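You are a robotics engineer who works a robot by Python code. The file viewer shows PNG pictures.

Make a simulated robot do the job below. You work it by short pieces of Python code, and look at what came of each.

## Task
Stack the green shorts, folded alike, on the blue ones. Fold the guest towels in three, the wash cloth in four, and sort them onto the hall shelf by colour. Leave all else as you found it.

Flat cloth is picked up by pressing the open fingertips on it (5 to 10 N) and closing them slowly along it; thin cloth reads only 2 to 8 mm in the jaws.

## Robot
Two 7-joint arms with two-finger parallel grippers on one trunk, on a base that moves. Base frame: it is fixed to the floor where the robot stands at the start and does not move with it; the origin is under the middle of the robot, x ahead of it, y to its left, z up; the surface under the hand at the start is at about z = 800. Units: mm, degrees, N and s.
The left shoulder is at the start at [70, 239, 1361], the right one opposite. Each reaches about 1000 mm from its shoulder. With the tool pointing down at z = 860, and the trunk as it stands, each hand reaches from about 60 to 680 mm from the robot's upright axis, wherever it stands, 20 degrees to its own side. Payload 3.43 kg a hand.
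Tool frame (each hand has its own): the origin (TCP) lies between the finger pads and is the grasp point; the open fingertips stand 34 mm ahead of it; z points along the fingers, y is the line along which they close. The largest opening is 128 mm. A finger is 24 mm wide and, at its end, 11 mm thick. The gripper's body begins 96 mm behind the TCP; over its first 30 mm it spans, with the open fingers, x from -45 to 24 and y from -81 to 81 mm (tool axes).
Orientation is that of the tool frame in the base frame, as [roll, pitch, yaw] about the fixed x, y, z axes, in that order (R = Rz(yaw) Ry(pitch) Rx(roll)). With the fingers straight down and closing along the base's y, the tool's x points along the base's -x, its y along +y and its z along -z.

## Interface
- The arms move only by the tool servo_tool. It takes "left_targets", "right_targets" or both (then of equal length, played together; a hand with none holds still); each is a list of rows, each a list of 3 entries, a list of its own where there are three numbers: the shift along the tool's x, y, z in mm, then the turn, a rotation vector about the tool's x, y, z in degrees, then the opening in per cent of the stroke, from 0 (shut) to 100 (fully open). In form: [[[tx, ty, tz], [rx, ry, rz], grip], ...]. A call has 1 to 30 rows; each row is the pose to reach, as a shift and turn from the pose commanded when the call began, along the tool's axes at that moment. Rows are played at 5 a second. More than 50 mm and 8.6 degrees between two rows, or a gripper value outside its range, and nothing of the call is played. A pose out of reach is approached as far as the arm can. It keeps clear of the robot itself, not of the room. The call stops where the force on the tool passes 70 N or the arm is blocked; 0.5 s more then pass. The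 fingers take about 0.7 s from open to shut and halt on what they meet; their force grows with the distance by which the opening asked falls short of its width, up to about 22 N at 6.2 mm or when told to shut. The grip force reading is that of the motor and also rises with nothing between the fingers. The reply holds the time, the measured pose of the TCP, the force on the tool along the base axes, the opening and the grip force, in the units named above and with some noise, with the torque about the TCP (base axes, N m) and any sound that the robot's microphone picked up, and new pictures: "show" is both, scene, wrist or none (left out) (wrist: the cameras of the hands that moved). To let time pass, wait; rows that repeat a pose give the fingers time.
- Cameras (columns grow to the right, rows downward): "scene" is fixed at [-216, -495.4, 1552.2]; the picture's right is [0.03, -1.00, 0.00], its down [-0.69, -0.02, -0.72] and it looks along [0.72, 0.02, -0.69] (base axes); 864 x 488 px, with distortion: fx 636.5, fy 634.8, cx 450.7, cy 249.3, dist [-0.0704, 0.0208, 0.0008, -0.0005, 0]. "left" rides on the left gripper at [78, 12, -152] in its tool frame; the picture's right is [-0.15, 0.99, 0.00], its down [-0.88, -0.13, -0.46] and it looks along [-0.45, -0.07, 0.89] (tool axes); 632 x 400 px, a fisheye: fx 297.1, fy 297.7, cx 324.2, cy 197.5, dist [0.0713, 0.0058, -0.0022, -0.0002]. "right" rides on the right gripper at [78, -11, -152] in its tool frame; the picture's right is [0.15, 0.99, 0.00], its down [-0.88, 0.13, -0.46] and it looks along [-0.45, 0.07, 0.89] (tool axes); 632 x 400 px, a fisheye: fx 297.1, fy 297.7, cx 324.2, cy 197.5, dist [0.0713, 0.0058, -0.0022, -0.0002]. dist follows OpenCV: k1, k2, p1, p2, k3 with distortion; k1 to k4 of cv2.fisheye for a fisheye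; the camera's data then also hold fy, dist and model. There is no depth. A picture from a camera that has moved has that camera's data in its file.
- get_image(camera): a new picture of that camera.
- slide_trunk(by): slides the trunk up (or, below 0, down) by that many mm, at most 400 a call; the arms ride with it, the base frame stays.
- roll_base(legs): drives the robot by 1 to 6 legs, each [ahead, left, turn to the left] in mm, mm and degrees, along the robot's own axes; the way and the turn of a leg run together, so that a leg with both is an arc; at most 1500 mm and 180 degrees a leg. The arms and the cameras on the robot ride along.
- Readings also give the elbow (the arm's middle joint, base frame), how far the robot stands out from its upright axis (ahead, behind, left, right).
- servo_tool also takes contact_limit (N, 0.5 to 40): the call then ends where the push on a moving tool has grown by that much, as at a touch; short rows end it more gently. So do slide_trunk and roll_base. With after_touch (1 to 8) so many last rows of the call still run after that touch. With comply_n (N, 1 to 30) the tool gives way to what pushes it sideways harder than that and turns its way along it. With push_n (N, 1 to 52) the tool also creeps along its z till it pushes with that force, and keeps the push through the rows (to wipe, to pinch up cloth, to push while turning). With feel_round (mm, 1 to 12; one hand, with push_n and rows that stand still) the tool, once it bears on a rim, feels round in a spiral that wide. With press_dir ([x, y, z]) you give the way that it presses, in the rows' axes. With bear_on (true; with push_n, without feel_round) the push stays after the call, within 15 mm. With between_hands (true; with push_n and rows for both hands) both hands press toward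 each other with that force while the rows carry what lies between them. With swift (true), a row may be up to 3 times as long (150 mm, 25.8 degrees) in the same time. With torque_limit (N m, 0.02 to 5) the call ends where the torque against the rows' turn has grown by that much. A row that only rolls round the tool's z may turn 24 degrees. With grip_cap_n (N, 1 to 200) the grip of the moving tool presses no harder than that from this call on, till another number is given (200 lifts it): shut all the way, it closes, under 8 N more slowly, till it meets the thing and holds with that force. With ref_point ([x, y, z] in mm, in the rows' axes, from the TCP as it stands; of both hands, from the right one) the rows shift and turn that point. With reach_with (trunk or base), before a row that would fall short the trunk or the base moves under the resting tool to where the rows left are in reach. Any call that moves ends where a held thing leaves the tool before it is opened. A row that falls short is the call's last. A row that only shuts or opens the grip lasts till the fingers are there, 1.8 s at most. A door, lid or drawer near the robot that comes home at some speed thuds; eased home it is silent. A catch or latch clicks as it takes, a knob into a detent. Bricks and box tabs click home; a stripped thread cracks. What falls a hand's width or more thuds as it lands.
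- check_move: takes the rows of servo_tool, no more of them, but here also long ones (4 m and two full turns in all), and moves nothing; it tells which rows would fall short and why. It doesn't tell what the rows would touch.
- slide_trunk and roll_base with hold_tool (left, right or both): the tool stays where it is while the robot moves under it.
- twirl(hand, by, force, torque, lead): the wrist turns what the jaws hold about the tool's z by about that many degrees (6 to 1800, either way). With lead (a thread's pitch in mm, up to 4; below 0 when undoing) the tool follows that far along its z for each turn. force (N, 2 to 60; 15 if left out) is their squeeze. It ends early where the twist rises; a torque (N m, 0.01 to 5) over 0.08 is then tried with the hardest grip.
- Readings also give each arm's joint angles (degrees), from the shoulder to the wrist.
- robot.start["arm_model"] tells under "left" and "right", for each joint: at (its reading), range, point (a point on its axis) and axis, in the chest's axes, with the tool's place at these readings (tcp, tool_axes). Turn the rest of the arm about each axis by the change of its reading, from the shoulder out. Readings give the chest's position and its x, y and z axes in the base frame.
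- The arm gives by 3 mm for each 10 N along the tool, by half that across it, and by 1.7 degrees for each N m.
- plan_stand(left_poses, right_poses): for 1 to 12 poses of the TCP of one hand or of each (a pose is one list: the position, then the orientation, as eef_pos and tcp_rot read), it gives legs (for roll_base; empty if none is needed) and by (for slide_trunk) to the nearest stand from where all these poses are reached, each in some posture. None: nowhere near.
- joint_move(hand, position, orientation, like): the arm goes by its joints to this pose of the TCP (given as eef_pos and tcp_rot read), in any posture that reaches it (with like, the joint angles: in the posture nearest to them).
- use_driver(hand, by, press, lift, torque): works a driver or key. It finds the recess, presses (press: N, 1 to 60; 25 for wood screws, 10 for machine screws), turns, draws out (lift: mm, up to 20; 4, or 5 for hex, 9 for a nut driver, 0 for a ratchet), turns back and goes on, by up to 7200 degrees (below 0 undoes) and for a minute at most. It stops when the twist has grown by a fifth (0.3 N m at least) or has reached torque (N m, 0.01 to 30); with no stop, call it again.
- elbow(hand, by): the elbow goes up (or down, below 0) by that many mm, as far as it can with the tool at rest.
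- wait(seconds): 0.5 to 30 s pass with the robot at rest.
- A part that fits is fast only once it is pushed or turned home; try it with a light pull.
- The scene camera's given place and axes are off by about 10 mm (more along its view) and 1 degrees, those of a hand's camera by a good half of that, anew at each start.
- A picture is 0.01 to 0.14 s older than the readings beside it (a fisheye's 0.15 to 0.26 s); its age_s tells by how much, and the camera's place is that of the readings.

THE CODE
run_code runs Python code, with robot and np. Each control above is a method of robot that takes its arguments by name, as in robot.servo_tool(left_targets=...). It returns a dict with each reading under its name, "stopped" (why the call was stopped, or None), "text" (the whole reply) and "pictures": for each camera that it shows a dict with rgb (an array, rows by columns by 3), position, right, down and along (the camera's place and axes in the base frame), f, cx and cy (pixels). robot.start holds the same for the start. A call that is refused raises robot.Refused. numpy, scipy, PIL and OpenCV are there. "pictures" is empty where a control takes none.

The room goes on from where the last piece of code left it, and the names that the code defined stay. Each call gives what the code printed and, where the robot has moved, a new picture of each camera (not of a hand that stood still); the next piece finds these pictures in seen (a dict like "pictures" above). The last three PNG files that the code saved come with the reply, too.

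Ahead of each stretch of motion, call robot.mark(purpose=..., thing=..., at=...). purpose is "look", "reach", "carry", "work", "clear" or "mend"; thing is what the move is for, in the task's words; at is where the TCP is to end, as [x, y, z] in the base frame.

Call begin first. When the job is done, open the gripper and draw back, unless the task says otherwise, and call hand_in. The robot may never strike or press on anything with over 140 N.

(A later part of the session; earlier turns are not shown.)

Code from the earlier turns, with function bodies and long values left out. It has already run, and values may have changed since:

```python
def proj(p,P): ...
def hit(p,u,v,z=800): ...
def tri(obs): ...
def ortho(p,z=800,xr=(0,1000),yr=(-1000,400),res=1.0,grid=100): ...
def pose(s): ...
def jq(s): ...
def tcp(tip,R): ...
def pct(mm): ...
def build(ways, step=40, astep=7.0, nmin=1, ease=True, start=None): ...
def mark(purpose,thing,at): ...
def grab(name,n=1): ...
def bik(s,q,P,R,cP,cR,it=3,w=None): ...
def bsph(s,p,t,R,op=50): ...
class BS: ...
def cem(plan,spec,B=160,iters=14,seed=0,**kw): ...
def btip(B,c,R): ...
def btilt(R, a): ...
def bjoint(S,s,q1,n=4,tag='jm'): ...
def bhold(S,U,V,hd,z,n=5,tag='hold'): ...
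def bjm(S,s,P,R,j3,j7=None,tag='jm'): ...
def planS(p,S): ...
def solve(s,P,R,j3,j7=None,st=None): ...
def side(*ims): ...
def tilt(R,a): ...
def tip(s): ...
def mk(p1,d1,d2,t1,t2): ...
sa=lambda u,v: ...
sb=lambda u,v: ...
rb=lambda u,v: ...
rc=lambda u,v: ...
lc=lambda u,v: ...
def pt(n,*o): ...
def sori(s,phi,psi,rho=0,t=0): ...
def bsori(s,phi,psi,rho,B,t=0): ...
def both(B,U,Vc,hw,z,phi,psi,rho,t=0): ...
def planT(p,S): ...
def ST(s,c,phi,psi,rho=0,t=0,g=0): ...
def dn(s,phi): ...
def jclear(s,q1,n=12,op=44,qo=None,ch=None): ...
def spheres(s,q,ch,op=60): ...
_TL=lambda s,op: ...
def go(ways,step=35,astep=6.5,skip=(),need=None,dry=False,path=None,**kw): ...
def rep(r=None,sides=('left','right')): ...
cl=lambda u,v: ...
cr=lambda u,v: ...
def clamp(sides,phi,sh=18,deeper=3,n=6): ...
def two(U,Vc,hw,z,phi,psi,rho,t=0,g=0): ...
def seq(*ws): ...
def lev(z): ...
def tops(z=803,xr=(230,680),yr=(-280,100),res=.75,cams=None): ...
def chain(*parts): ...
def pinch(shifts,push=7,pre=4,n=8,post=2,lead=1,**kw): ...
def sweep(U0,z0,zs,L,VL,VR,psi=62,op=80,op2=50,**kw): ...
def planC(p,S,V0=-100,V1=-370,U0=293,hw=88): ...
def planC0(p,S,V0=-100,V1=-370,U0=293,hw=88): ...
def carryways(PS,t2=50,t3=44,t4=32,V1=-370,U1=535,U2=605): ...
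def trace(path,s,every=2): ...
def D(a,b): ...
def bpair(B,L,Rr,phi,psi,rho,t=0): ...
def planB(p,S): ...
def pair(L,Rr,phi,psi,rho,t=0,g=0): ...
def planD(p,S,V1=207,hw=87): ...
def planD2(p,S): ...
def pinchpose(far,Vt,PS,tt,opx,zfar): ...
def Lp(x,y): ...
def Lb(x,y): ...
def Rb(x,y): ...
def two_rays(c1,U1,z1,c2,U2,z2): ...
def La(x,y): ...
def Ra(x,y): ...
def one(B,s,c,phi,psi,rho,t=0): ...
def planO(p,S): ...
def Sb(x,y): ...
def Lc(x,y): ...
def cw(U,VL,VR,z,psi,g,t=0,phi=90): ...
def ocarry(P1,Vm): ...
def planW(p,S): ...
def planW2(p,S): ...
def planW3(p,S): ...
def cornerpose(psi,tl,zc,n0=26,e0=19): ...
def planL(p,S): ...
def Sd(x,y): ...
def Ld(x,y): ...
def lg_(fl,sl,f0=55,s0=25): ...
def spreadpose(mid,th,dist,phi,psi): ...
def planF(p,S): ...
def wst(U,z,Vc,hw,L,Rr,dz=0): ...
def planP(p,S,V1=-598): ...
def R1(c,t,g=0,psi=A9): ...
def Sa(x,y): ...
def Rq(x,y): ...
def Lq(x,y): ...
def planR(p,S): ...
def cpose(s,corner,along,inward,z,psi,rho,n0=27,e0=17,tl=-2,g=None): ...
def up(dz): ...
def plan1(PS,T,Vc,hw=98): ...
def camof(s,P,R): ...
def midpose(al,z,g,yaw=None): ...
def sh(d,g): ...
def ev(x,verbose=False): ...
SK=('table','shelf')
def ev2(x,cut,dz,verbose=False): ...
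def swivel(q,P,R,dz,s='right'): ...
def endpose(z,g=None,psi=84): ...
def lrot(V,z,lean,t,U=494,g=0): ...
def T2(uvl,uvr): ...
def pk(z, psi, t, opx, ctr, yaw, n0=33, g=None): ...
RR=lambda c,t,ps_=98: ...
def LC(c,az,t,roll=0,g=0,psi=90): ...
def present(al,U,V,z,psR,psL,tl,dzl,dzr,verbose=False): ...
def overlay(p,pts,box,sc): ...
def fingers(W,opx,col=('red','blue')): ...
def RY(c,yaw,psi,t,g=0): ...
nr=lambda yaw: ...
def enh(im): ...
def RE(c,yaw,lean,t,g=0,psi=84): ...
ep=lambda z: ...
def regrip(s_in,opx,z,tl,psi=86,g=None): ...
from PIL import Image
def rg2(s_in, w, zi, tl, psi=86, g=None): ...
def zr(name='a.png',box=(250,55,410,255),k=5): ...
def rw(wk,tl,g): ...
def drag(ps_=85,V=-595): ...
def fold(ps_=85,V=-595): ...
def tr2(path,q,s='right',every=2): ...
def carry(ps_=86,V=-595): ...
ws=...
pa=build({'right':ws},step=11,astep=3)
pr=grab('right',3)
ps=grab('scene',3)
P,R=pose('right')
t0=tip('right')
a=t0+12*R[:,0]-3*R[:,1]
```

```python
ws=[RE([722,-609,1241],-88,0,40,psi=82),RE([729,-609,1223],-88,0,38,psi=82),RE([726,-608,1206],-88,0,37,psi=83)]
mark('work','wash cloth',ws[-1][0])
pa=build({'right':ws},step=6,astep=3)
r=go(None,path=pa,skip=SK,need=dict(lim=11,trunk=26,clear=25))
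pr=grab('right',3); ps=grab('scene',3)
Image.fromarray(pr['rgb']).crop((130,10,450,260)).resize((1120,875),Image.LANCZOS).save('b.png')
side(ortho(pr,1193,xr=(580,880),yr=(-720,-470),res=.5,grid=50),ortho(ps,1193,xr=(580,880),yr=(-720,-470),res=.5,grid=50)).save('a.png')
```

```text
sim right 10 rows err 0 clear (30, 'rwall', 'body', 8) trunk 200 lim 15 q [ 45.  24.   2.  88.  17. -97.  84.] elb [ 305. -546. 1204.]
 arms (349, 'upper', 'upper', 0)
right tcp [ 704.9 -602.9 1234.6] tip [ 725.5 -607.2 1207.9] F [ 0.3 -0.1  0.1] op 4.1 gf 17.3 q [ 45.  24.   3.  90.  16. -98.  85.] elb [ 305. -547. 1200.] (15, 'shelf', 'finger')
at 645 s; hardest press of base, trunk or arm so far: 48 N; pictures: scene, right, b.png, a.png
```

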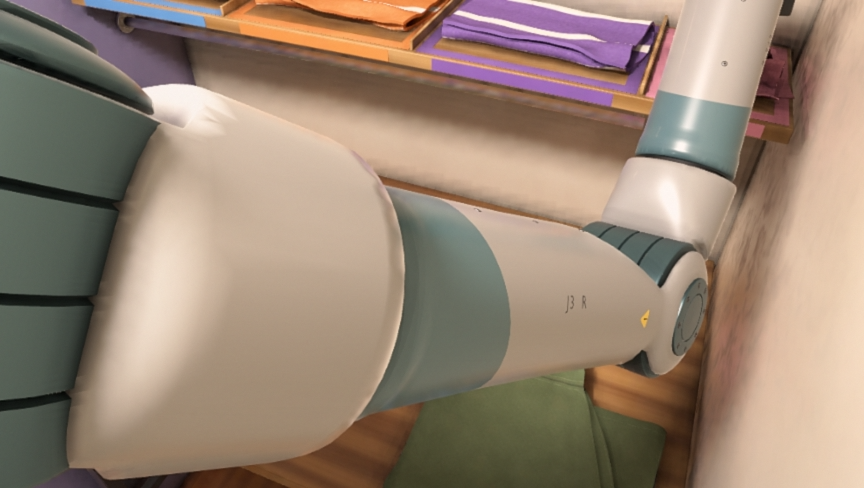

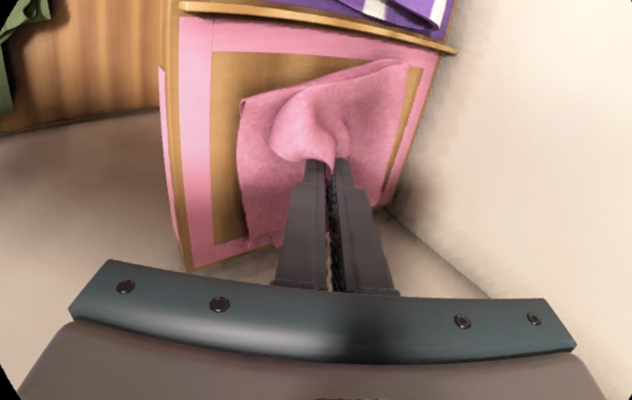

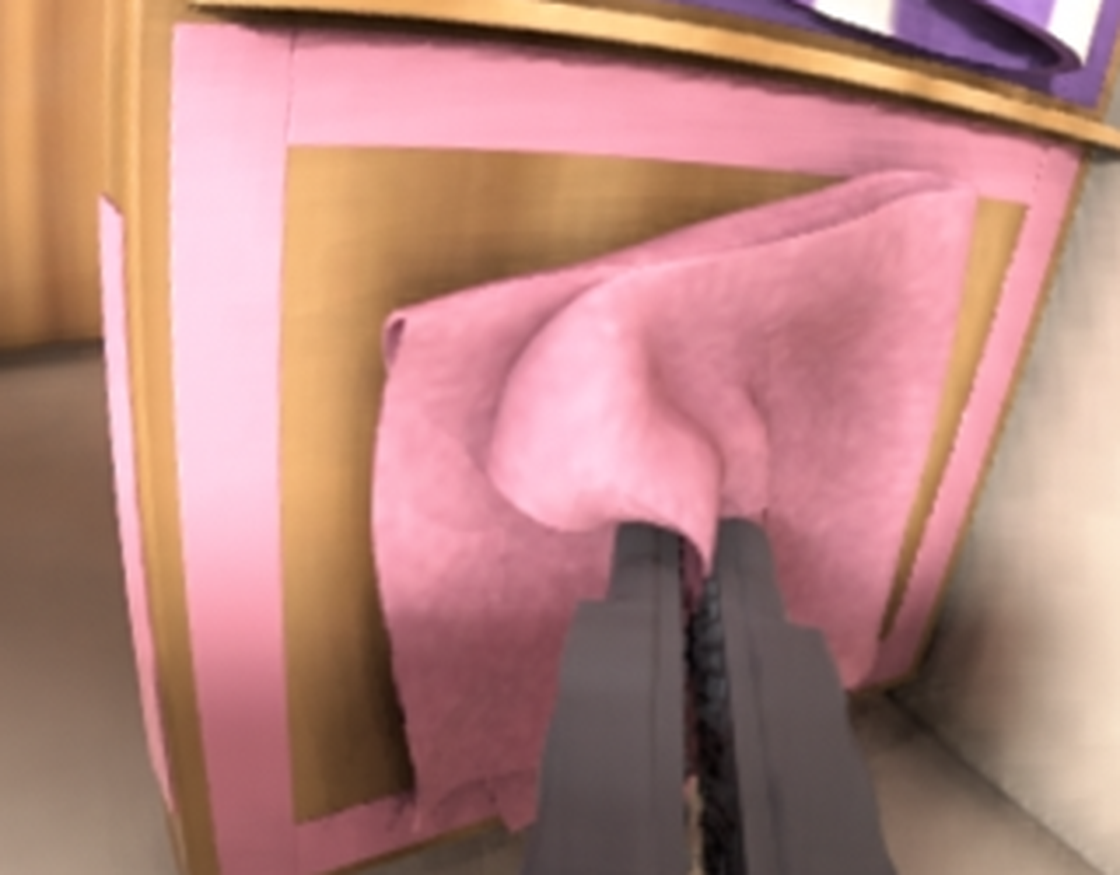

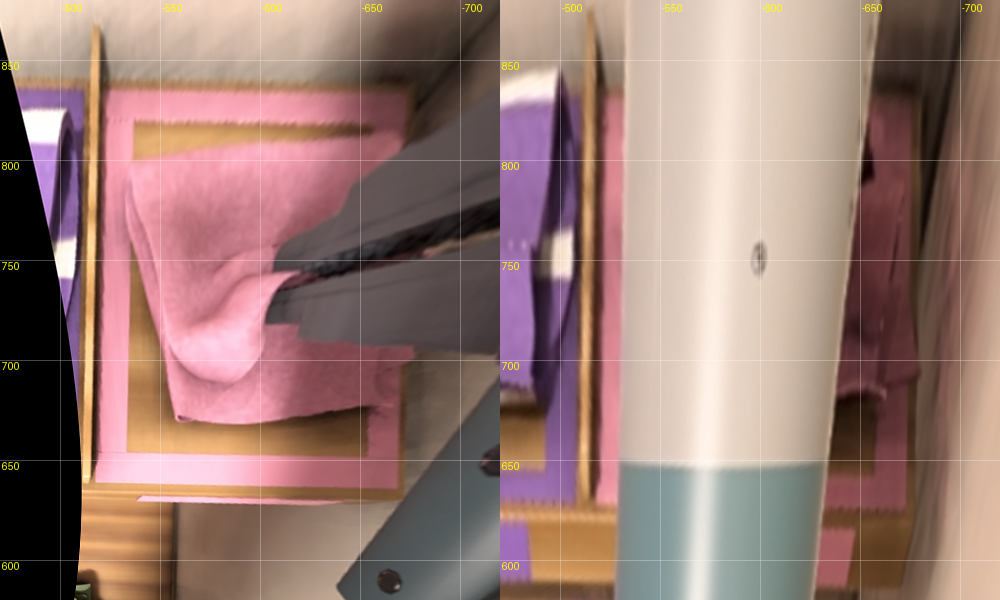

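```python
def LF(c,w,t,g=None,psi=83,yaw=-88):
    R=RE([0,0,0],yaw,0,t,psi=psi)[1]
    return (tcp(np.array(c,float)+R[:,1]*w/2,R),R,pct(w) if g is None else g)
rows=[LF([720,-607.5,1205],4,37,0),LF([716,-608,1204],4,37,0),LF([715,-608,1204],5,37,pct(9)),LF([712,-608,1204],11,37,pct(15)),LF([707,-608.5,1204],18,37.5,pct(21)),LF([701,-609,1204],24,38,pct(27)),LF([694,-609,1205],30,39,pct(32)),LF([686,-609,1206],32,40.5),LF([677,-609,1209],32,42.5),LF([667,-608,1214],32,45),LF([656,-606,1224],32,48),LF([645,-603,1238],32,51),LF([637,-600,1250],32,53.5),LF([633,-598,1256],32,55)]
pa={'right':rows}
mark('clear','wash cloth',rows[-1][0])
r=go(None,path=pa,skip=SK,need=dict(lim=11,trunk=26,clear=25))
pr=grab('right',3); ps=grab('scene',3)
Image.fromarray(pr['rgb']).crop((180,10,500,260)).resize((1120,875),Image.LANCZOS).save('b.png')
side(ortho(pr,1195,xr=(580,880),yr=(-720,-470),res=.5,grid=50),ortho(ps,1195,xr=(580,880),yr=(-720,-470),res=.5,grid=50)).save('a.png')
```

```text
sim right 14 rows err 0 clear (30, 'rwall', 'body', 1) trunk 185 lim 16 q [ 32.  24.  13. 117.  20. -96.  88.] elb [ 234. -552. 1141.]
 arms (349, 'upper', 'upper', 0)
right tcp [ 616.8 -592.4 1286.9] tip [ 644.4 -596.3 1267.5] F [0.1 0.3 0.4] op 32.3 gf 0.0 q [ 32.  24.  13. 117.  21. -96.  88.] elb [ 235. -551. 1144.] (42, 'rwall', 'body')
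at 648 s; hardest press of base, trunk or arm so far: 48 N; pictures: scene, right, b.png, a.png
```

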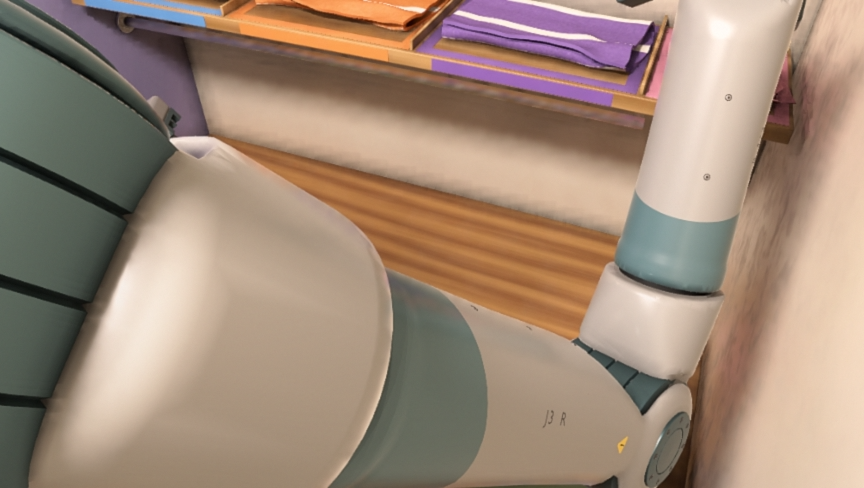

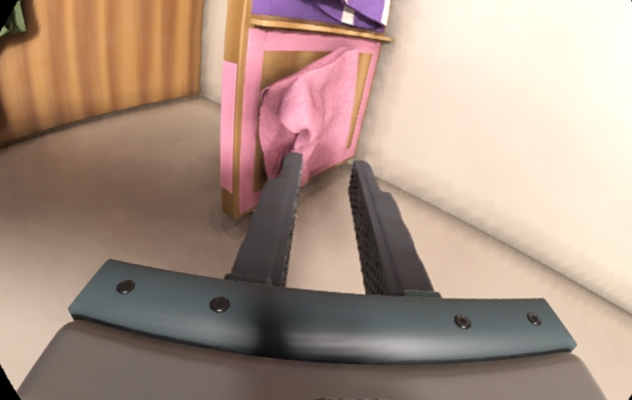

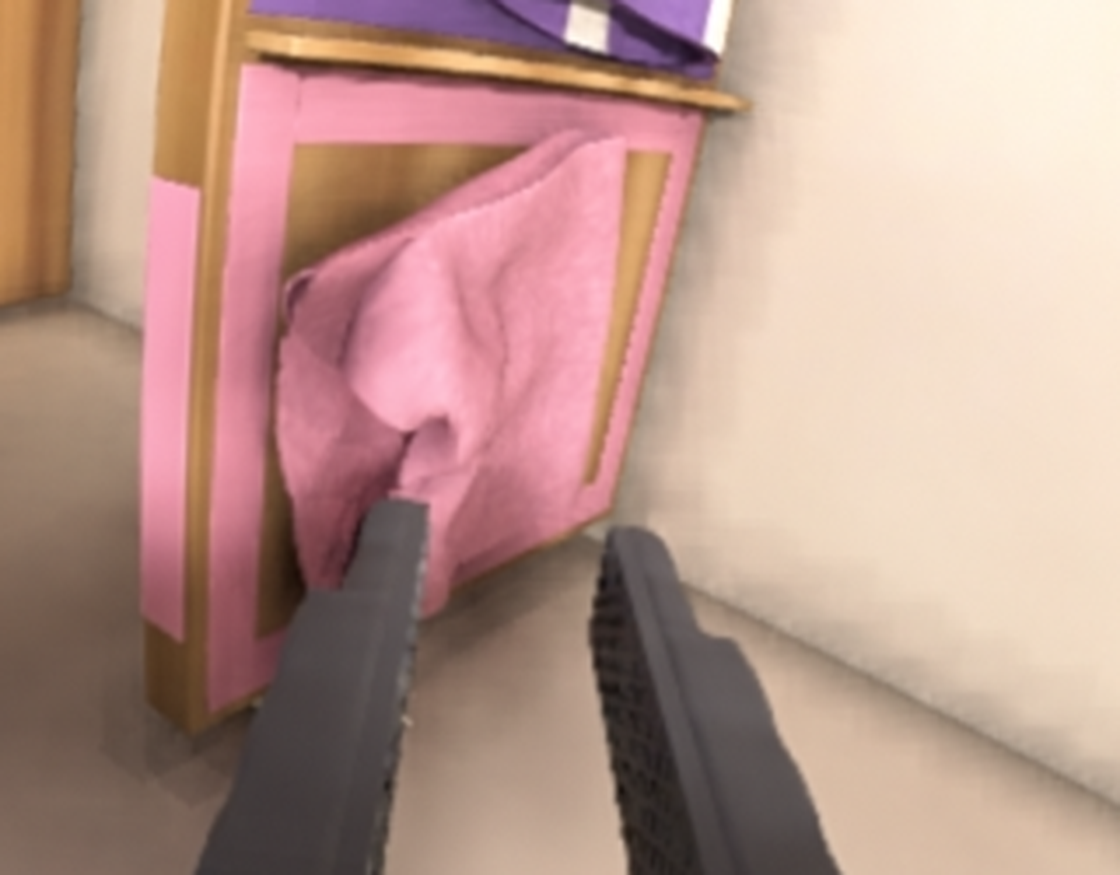

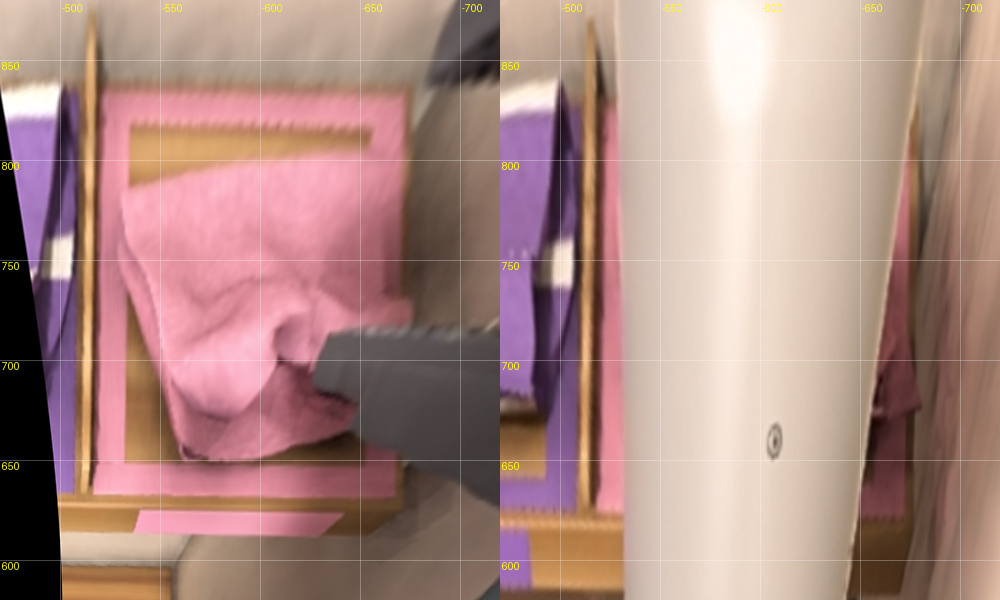

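```python
cs=[(655,-560,1195),(670,-680,1195),(805,-670,1195),(790,-530,1195),(720,-680,1200)]
for c,t in[((745,-594,1300),62),((720,-590,1300),68),((700,-590,1320),66),((770,-594,1270),55),((680,-585,1330),70),((740,-596,1260),60)]:
    w=RE(c,-90,0,t,psi=85); p=camof('right',w[0],w[1])
    print(c,t,np.round(p['position']),[tuple(np.round(proj(p,k)).astype(int)) for k in cs])
Image.fromarray(np.clip(ps['rgb'][30:150,750:810].astype(float)*1.7,0,255).astype(np.uint8)).resize((540,1080),Image.LANCZOS).save('a.png')
```

```text
(745, -594, 1300) 62 [ 582. -500. 1374.] [(np.int64(106), np.int64(121)), (np.int64(155), np.int64(256)), (np.int64(257), np.int64(184)), (np.int64(254), np.int64(52)), (np.int64(202), np.int64(230))]
(720, -590, 1300) 68 [ 550. -496. 1357.] [(np.int64(133), np.int64(124)), (np.int64(173), np.int64(254)), (np.int64(258), np.int64(180)), (np.int64(258), np.int64(55)), (np.int64(214), np.int64(226))]
(700, -590, 1320) 66 [ 532. -496. 1383.] [(np.int64(144), np.int64(108)), (np.int64(176), np.int64(230)), (np.int64(258), np.int64(168)), (np.int64(258), np.int64(52)), (np.int64(215), np.int64(208))]
(770, -594, 1270) 55 [ 617. -500. 1363.] [(np.int64(94), np.int64(135)), (np.int64(154), np.int64(278)), (np.int64(273), np.int64(202)), (np.int64(273), np.int64(58)), (np.int64(208), np.int64(251))]
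(680, -585, 1330) 70 [ 509. -491. 1381.] [(np.int64(150), np.int64(109)), (np.int64(178), np.int64(225)), (np.int64(251), np.int64(164)), (np.int64(250), np.int64(54)), (np.int64(213), np.int64(203))]
(740, -596, 1260) 60 [ 580. -502. 1340.] [(np.int64(147), np.int64(129)), (np.int64(191), np.int64(272)), (np.int64(292), np.int64(194)), (np.int64(299), np.int64(57)), (np.int64(239), np.int64(243))]
at 648 s; hardest press of base, trunk or arm so far: 48 N; pictures: a.png
```

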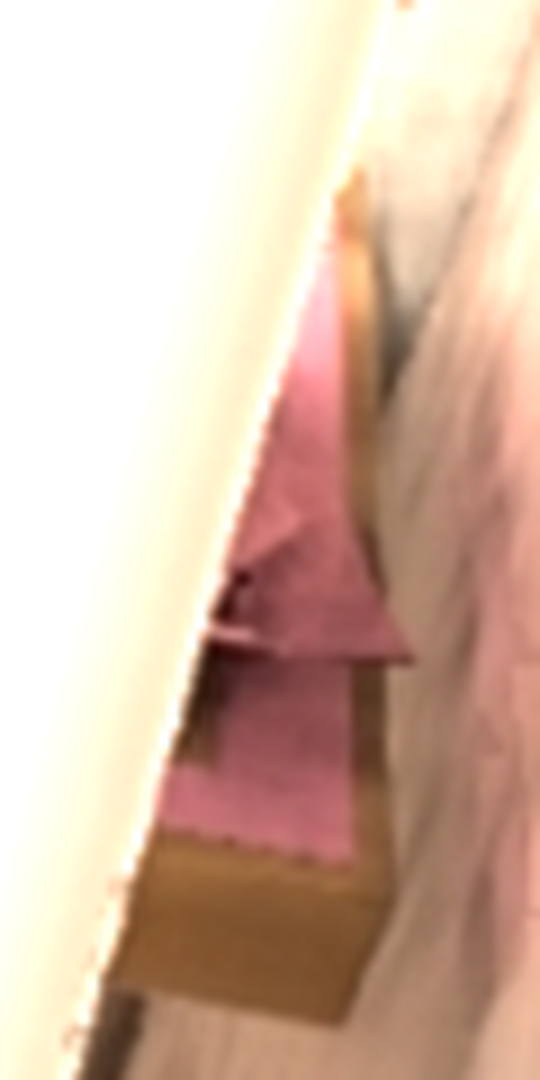

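```python
w=RE([760,-594,1272],-90,0,56,pct(14),psi=85)
mark('reach','wash cloth',w[0])
r=go({'right':[w]},step=22,astep=4,skip=('table',),need=dict(lim=11,trunk=26,clear=25))
pA=pr
pr=grab('right',4); ps=grab('scene',3)
Image.fromarray(pr['rgb']).crop((60,30,340,300)).resize((1120,1080),Image.LANCZOS).save('b.png')
side(ortho(pr,1195,xr=(620,860),yr=(-710,-500),res=.3,grid=50),ortho(pA,1195,xr=(620,860),yr=(-710,-500),res=.3,grid=50)).save('a.png')
```

```text
sim right 7 rows err 0 clear (38, 'rwall', 'body', 5) trunk 185 lim 20 q [ 43.  21.   7.  95.  17. -84.  85.] elb [ 298. -529. 1186.]
 arms (349, 'upper', 'upper', 0)
right tcp [ 731.2 -592.8 1292.8] tip [ 759.2 -595.9 1273.7] F [-0.6 -0.7  0.5] op 13.8 gf 0.1 q [ 43.  22.   7.  96.  17. -85.  86.] elb [ 299. -532. 1185.] (40, 'rwall', 'body')
at 650 s; hardest press of base, trunk or arm so far: 48 N; pictures: scene, right, b.png, a.png
```

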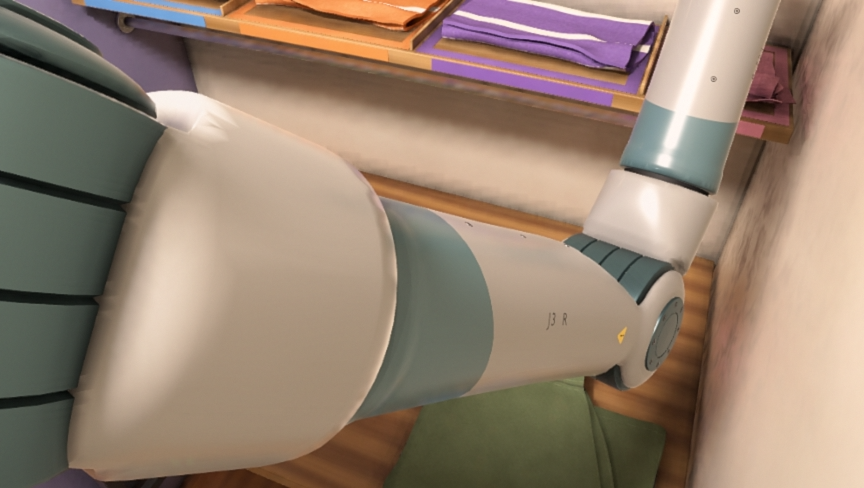

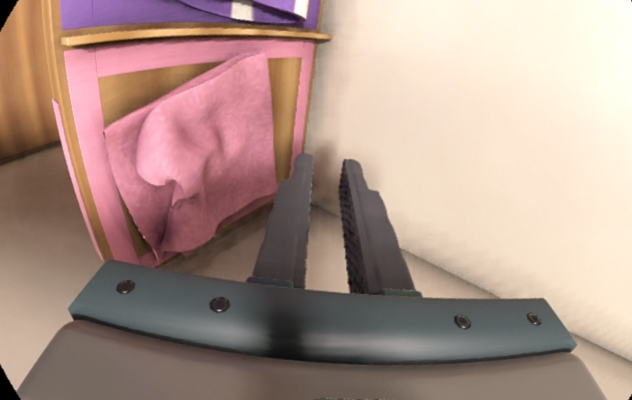

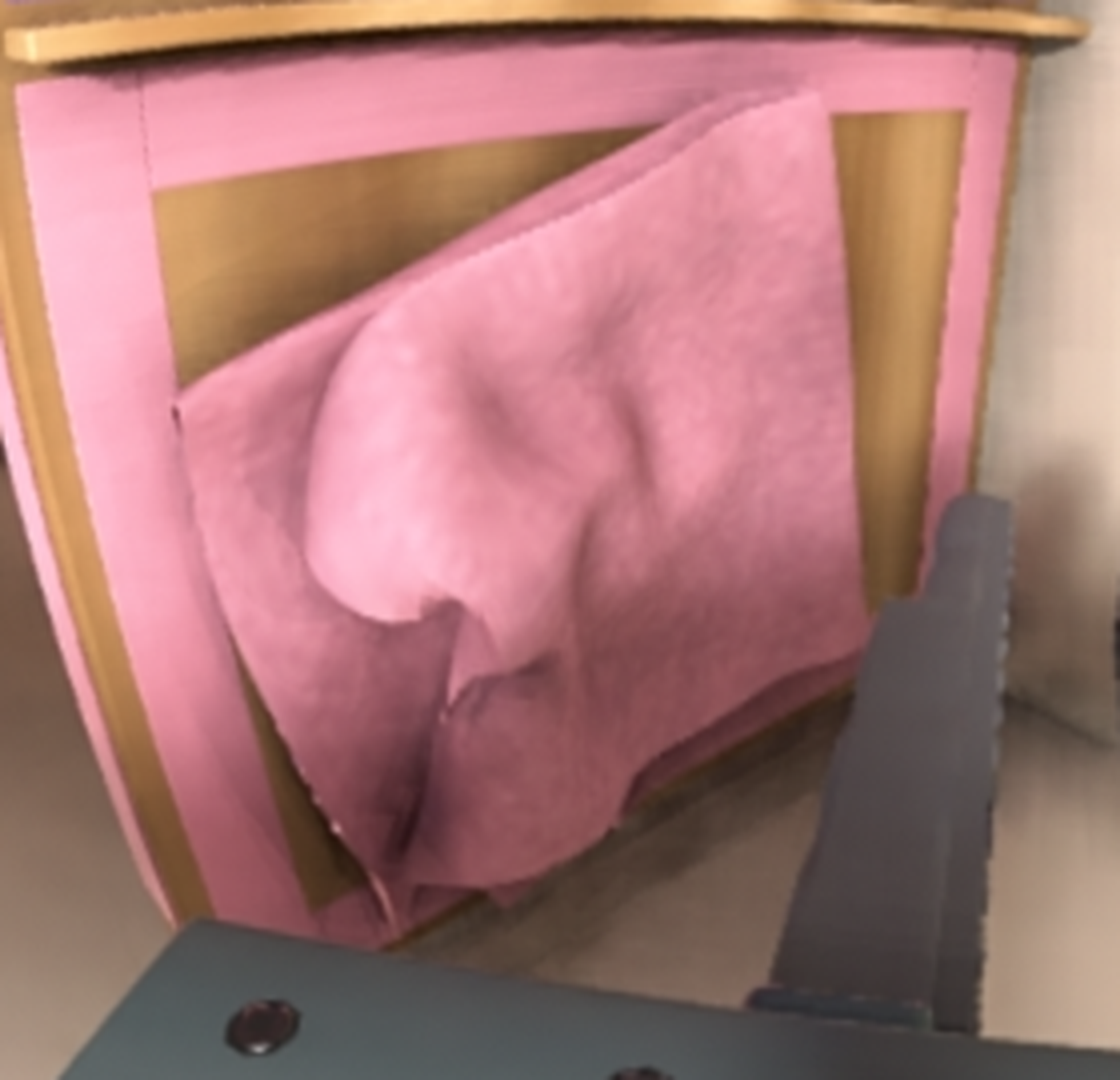

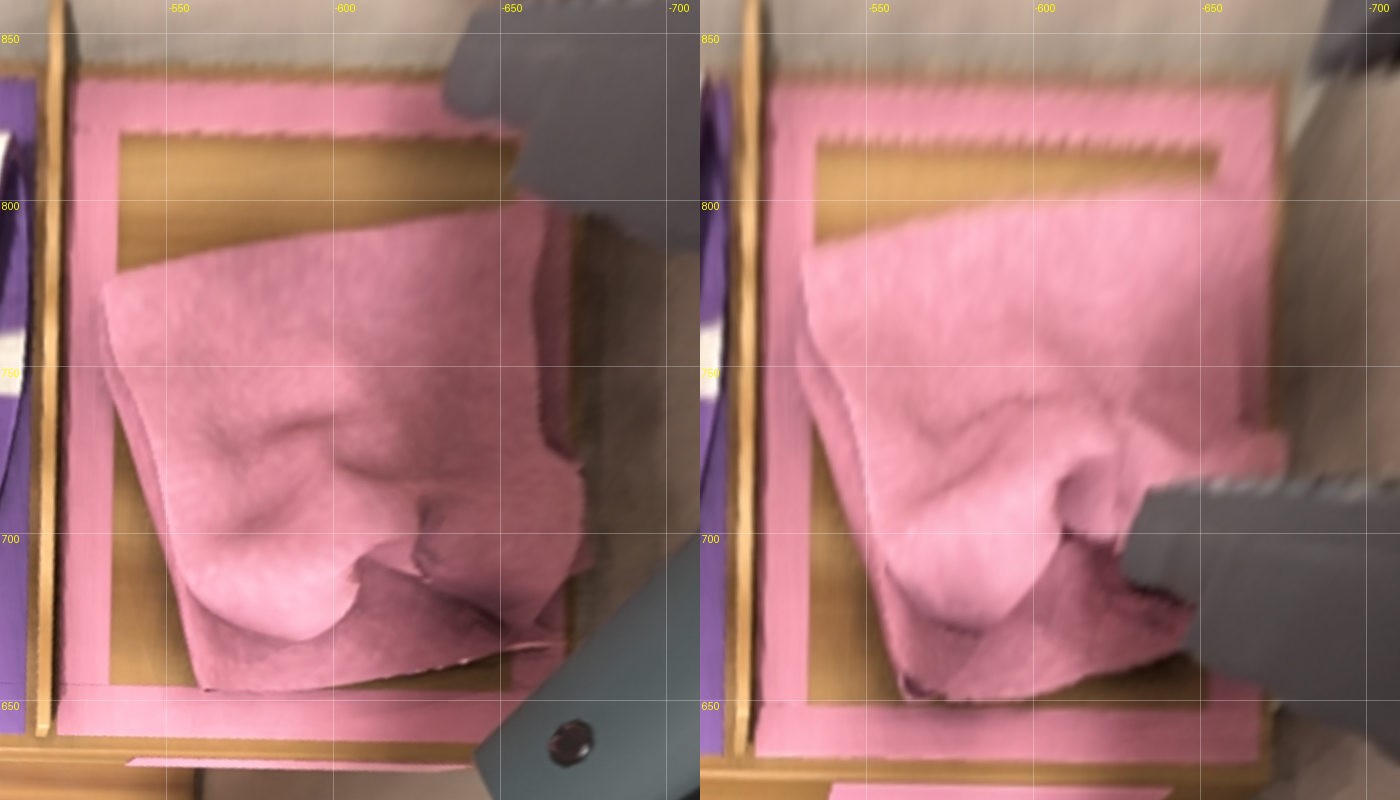

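```python
fe=dict(notch=((170,180),(307,130)),corner=((138.7,174),(280,121)),lowcorner=((104,132),(262,93)),hingeL=((265,53),(358,50)),e2=((171,207),(292,150)),bump=((185,198),(312,143)),openR=((213,237),(305,184)))
for k,(a,b) in fe.items():
    try: print(k,tri([(pr,*a),(pA,*b)]))
    except Exception as e: print(k,tri([(pr,a),(pA,b)]))
print(np.round(pr['position']),np.round(pA['position']))
def zoom(p,box,k,gain=1.8,off=90):
    im=Image.fromarray(p['rgb']).crop(box).resize(((box[2]-box[0])*k,(box[3]-box[1])*k),Image.BICUBIC)
    a=np.asarray(im).astype(float); return Image.fromarray(np.clip((a-off)*gain+40,0,255).astype(np.uint8))
zoom(pr,(95,85,235,265),7,1.7,60).save('a.png'); zoom(pA,(250,60,350,200),9,1.7,60).save('b.png'); zoom(ps,(735,35,805,125),12,2.2,30).save('c.png')
```

```text
notch (array([ 675.71282041, -589.1898768 , 1223.20444703]), [array([0.3, 0.8]), array([-0.1, -0.6])])
corner (array([ 665.51093494, -587.58627913, 1203.64400784]), [array([-0.6, -1.7]), array([0.3, 1.3])])
lowcorner (array([ 654.48505246, -564.11088194, 1191.27255115]), [array([0.4, 1.8]), array([-0.1, -1.3])])
hingeL (array([ 765.19523956, -529.46213777, 1205.25194553]), [array([0. , 0.2]), array([ 0. , -0.2])])
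e2 (array([ 680.40240993, -616.08200427, 1207.89150028]), [array([-0.6, -1.3]), array([0.3, 1. ])])
bump (array([ 681.79120903, -601.80455572, 1226.1488123 ]), [array([-0.1, -0.3]), array([0.1, 0.2])])
openR (array([ 713.71536347, -665.87562856, 1203.76437484]), [array([0.2, 0.4]), array([-0.1, -0.3])])
[ 609. -503. 1359.] [ 495. -502. 1352.]
at 650 s; hardest press of base, trunk or arm so far: 48 N; pictures: a.png, b.png, c.png
```

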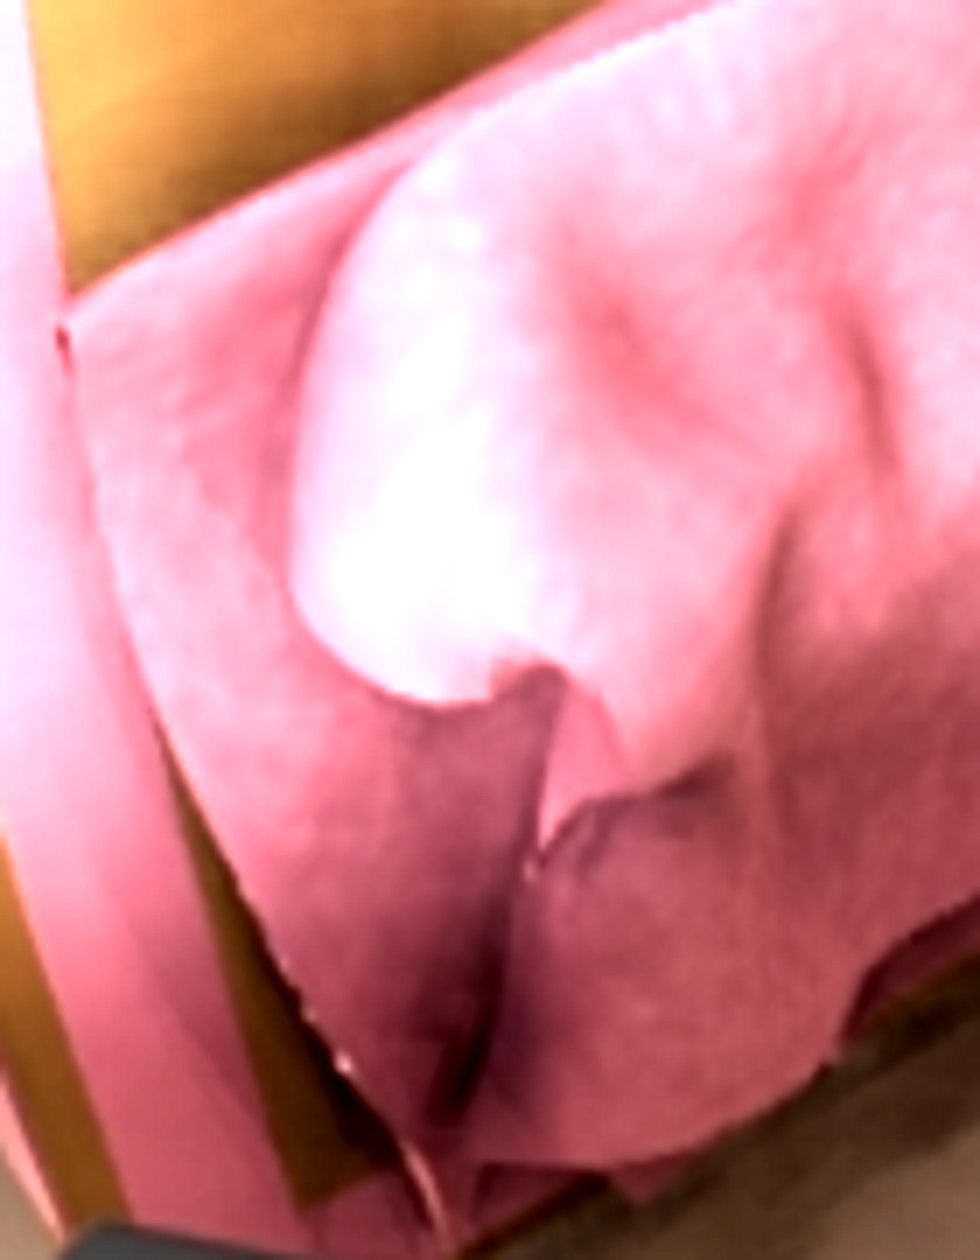

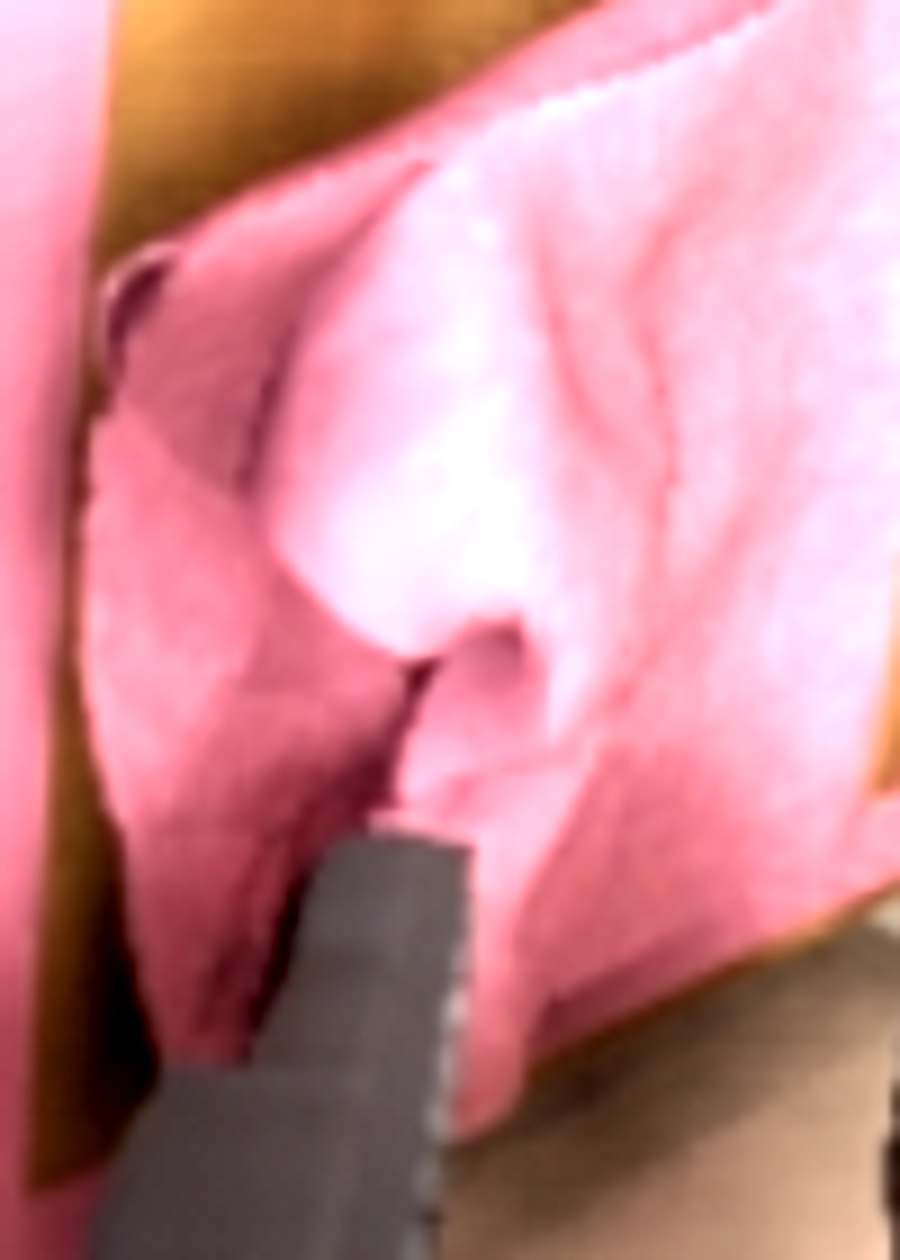

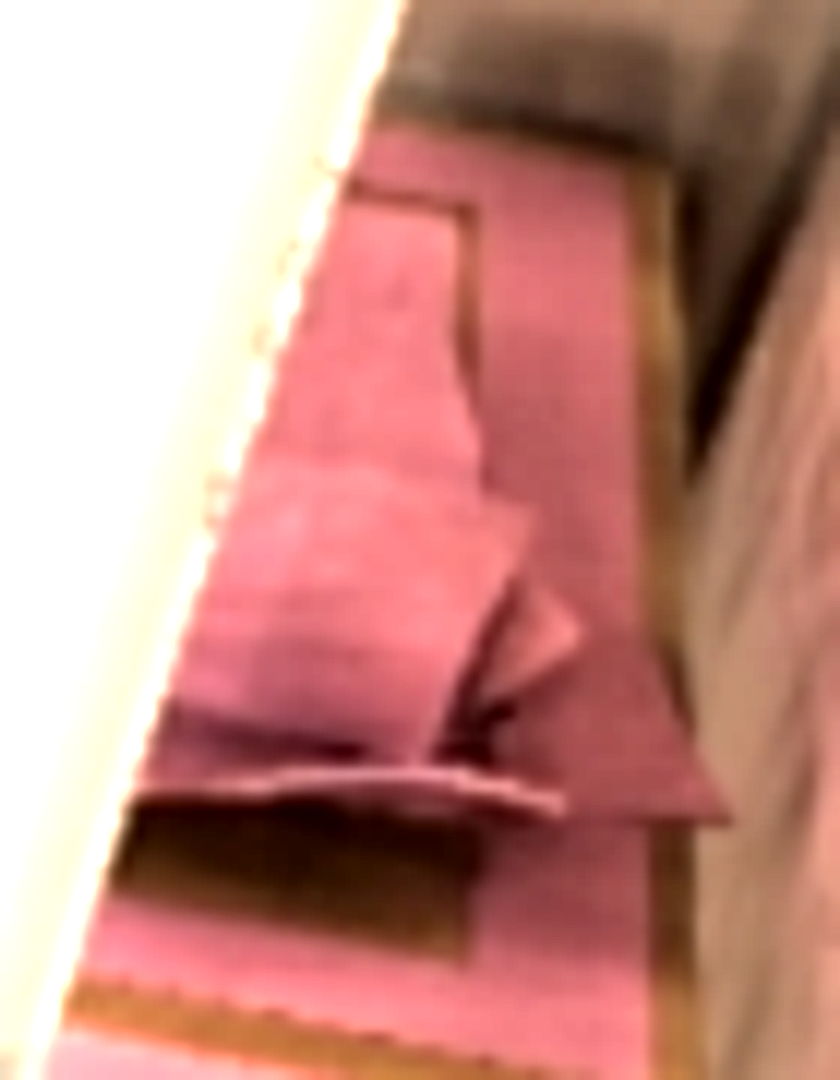

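```python
kw=dict(psi=83,yaw=-91)
ws=[LF([700,-603,1258],22,55,**kw),LF([667,-610,1238],28,55,**kw),LF([667,-612,1217],28,54,**kw)]
mark('mend','wash cloth',ws[-1][0])
r=go({'right':ws},step=16,astep=4,skip=SK,need=dict(lim=11,trunk=26,clear=25))
pB=pr
pr=grab('right',4)
zoom(pr,(230,60,390,230),6,1.3,40).save('a.png')
for k,p in dict(notch=[675.7,-589.2,1223.2],corner=[665.5,-587.6,1203.6],e2=[680.4,-616,1208],bump=[682,-602,1226]).items(): print(k,(np.array(proj(pr,p))-[230,60])*6)
P,R=pose('right'); c=tip('right')-R[:,1]*14
for sx in(12,-12): print((np.array(proj(pr,c+sx*R[:,0]))-[230,60])*6)
```

```text
sim right 8 rows err 0 clear (26, 'rwall', 'body', 6) trunk 181 lim 24 q [ 31.  23.  13. 108.  19. -89.  88.] elb [ 233. -544. 1136.]
 arms (349, 'upper', 'upper', 0)
right tcp [ 647.8 -608.9 1245.6] tip [ 675.1 -613.  1225.8] F [-0.4  0.2 -0.1] op 26.9 gf 0.1 q [ 31.  23.  13. 109.  19. -89.  88.] elb [ 228. -543. 1133.] (21, 'shelf', 'finger')
notch [582.09832339 472.21065862]
corner [376.64489924 425.67854057]
e2 [474.51100585 629.44590524]
bump [622.59753677 572.14297119]
[458.59358155 562.41589313]
[435.70979859 763.12518848]
at 653 s; hardest press of base, trunk or arm so far: 48 N; pictures: scene, right, a.png
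```

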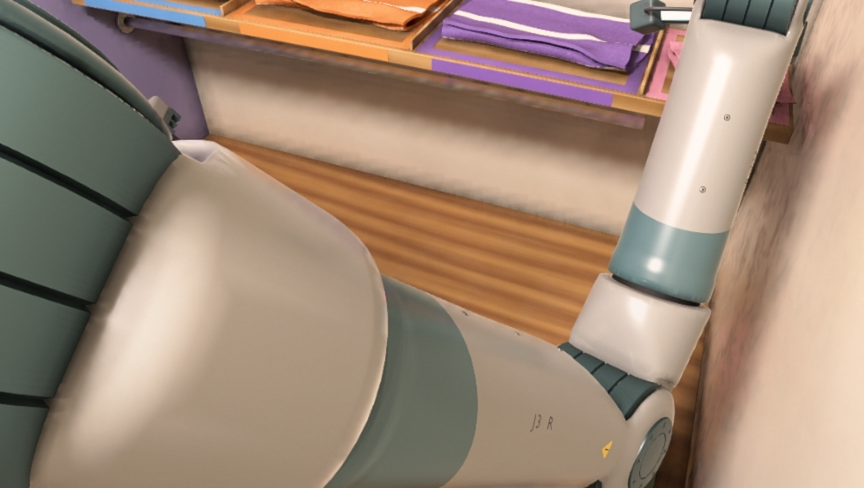

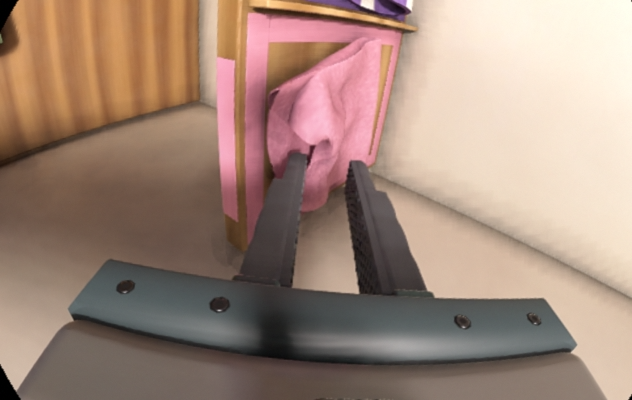

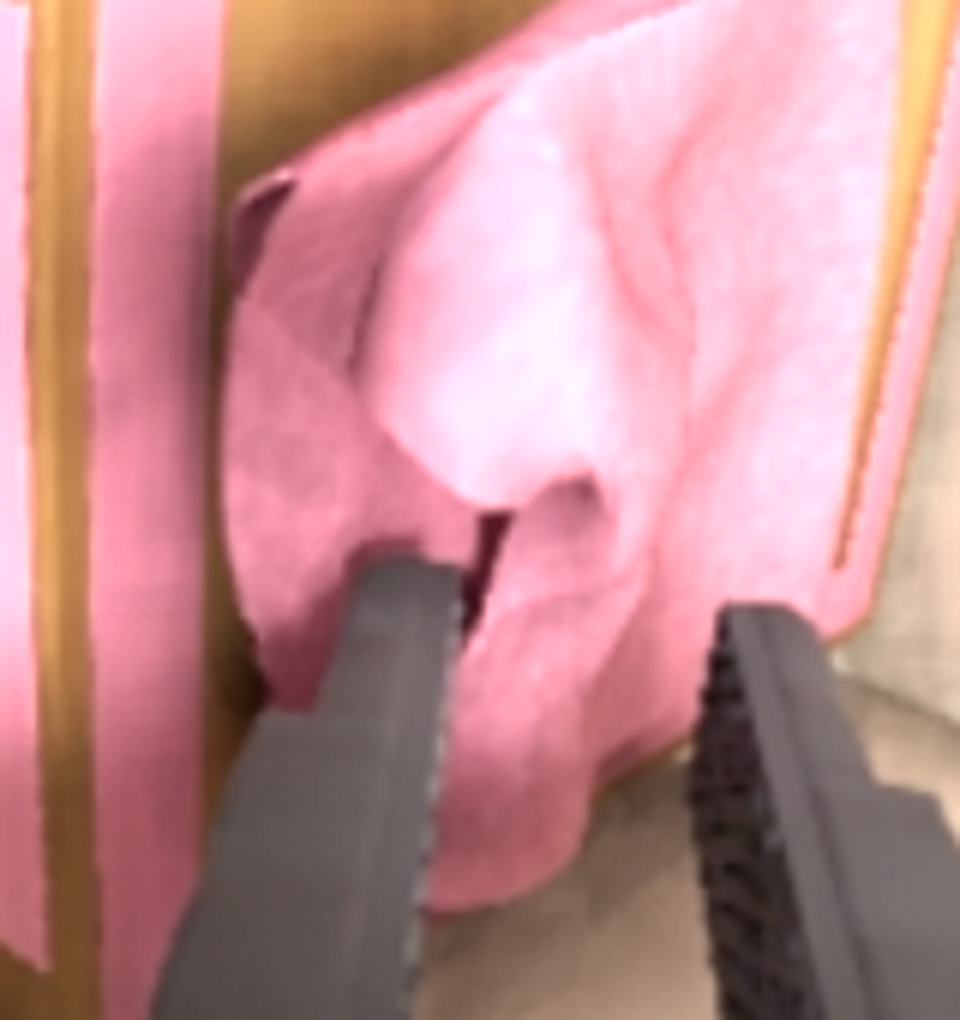

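```python
ws=[LF([677,-610,1210],28,54,**kw),LF([683,-596,1208],28,54,**kw),LF([683,-580,1208],28,54,**kw),LF([680,-568,1208],28,54,**kw)]
mark('mend','wash cloth',ws[-1][0])
r=go({'right':ws},step=5.5,astep=4,skip=SK,need=dict(lim=11,trunk=26,clear=25))
pr=grab('right',4)
zoom(pr,(230,60,420,250),5,1.3,40).save('a.png')
ortho(pr,1198,xr=(620,860),yr=(-710,-500),res=.3,grid=50).save('b.png')
```

```text
sim right 12 rows err 0 clear (25, 'rwall', 'body', 0) trunk 171 lim 27 q [ 32.  19.   9. 109.  14. -88.  90.] elb [ 242. -516. 1130.]
 arms (349, 'upper', 'upper', 0)
right tcp [ 662.6 -563.2 1239.8] tip [ 689.8 -567.5 1220. ] F [ 0.5 -0.2 -0.2] op 26.9 gf 0.0 q [ 32.  19.   8. 110.  13. -89.  90.] elb [ 244. -516. 1128.] (15, 'shelf', 'finger')
at 655 s; hardest press of base, trunk or arm so far: 48 N; pictures: scene, right, a.png, b.png
```

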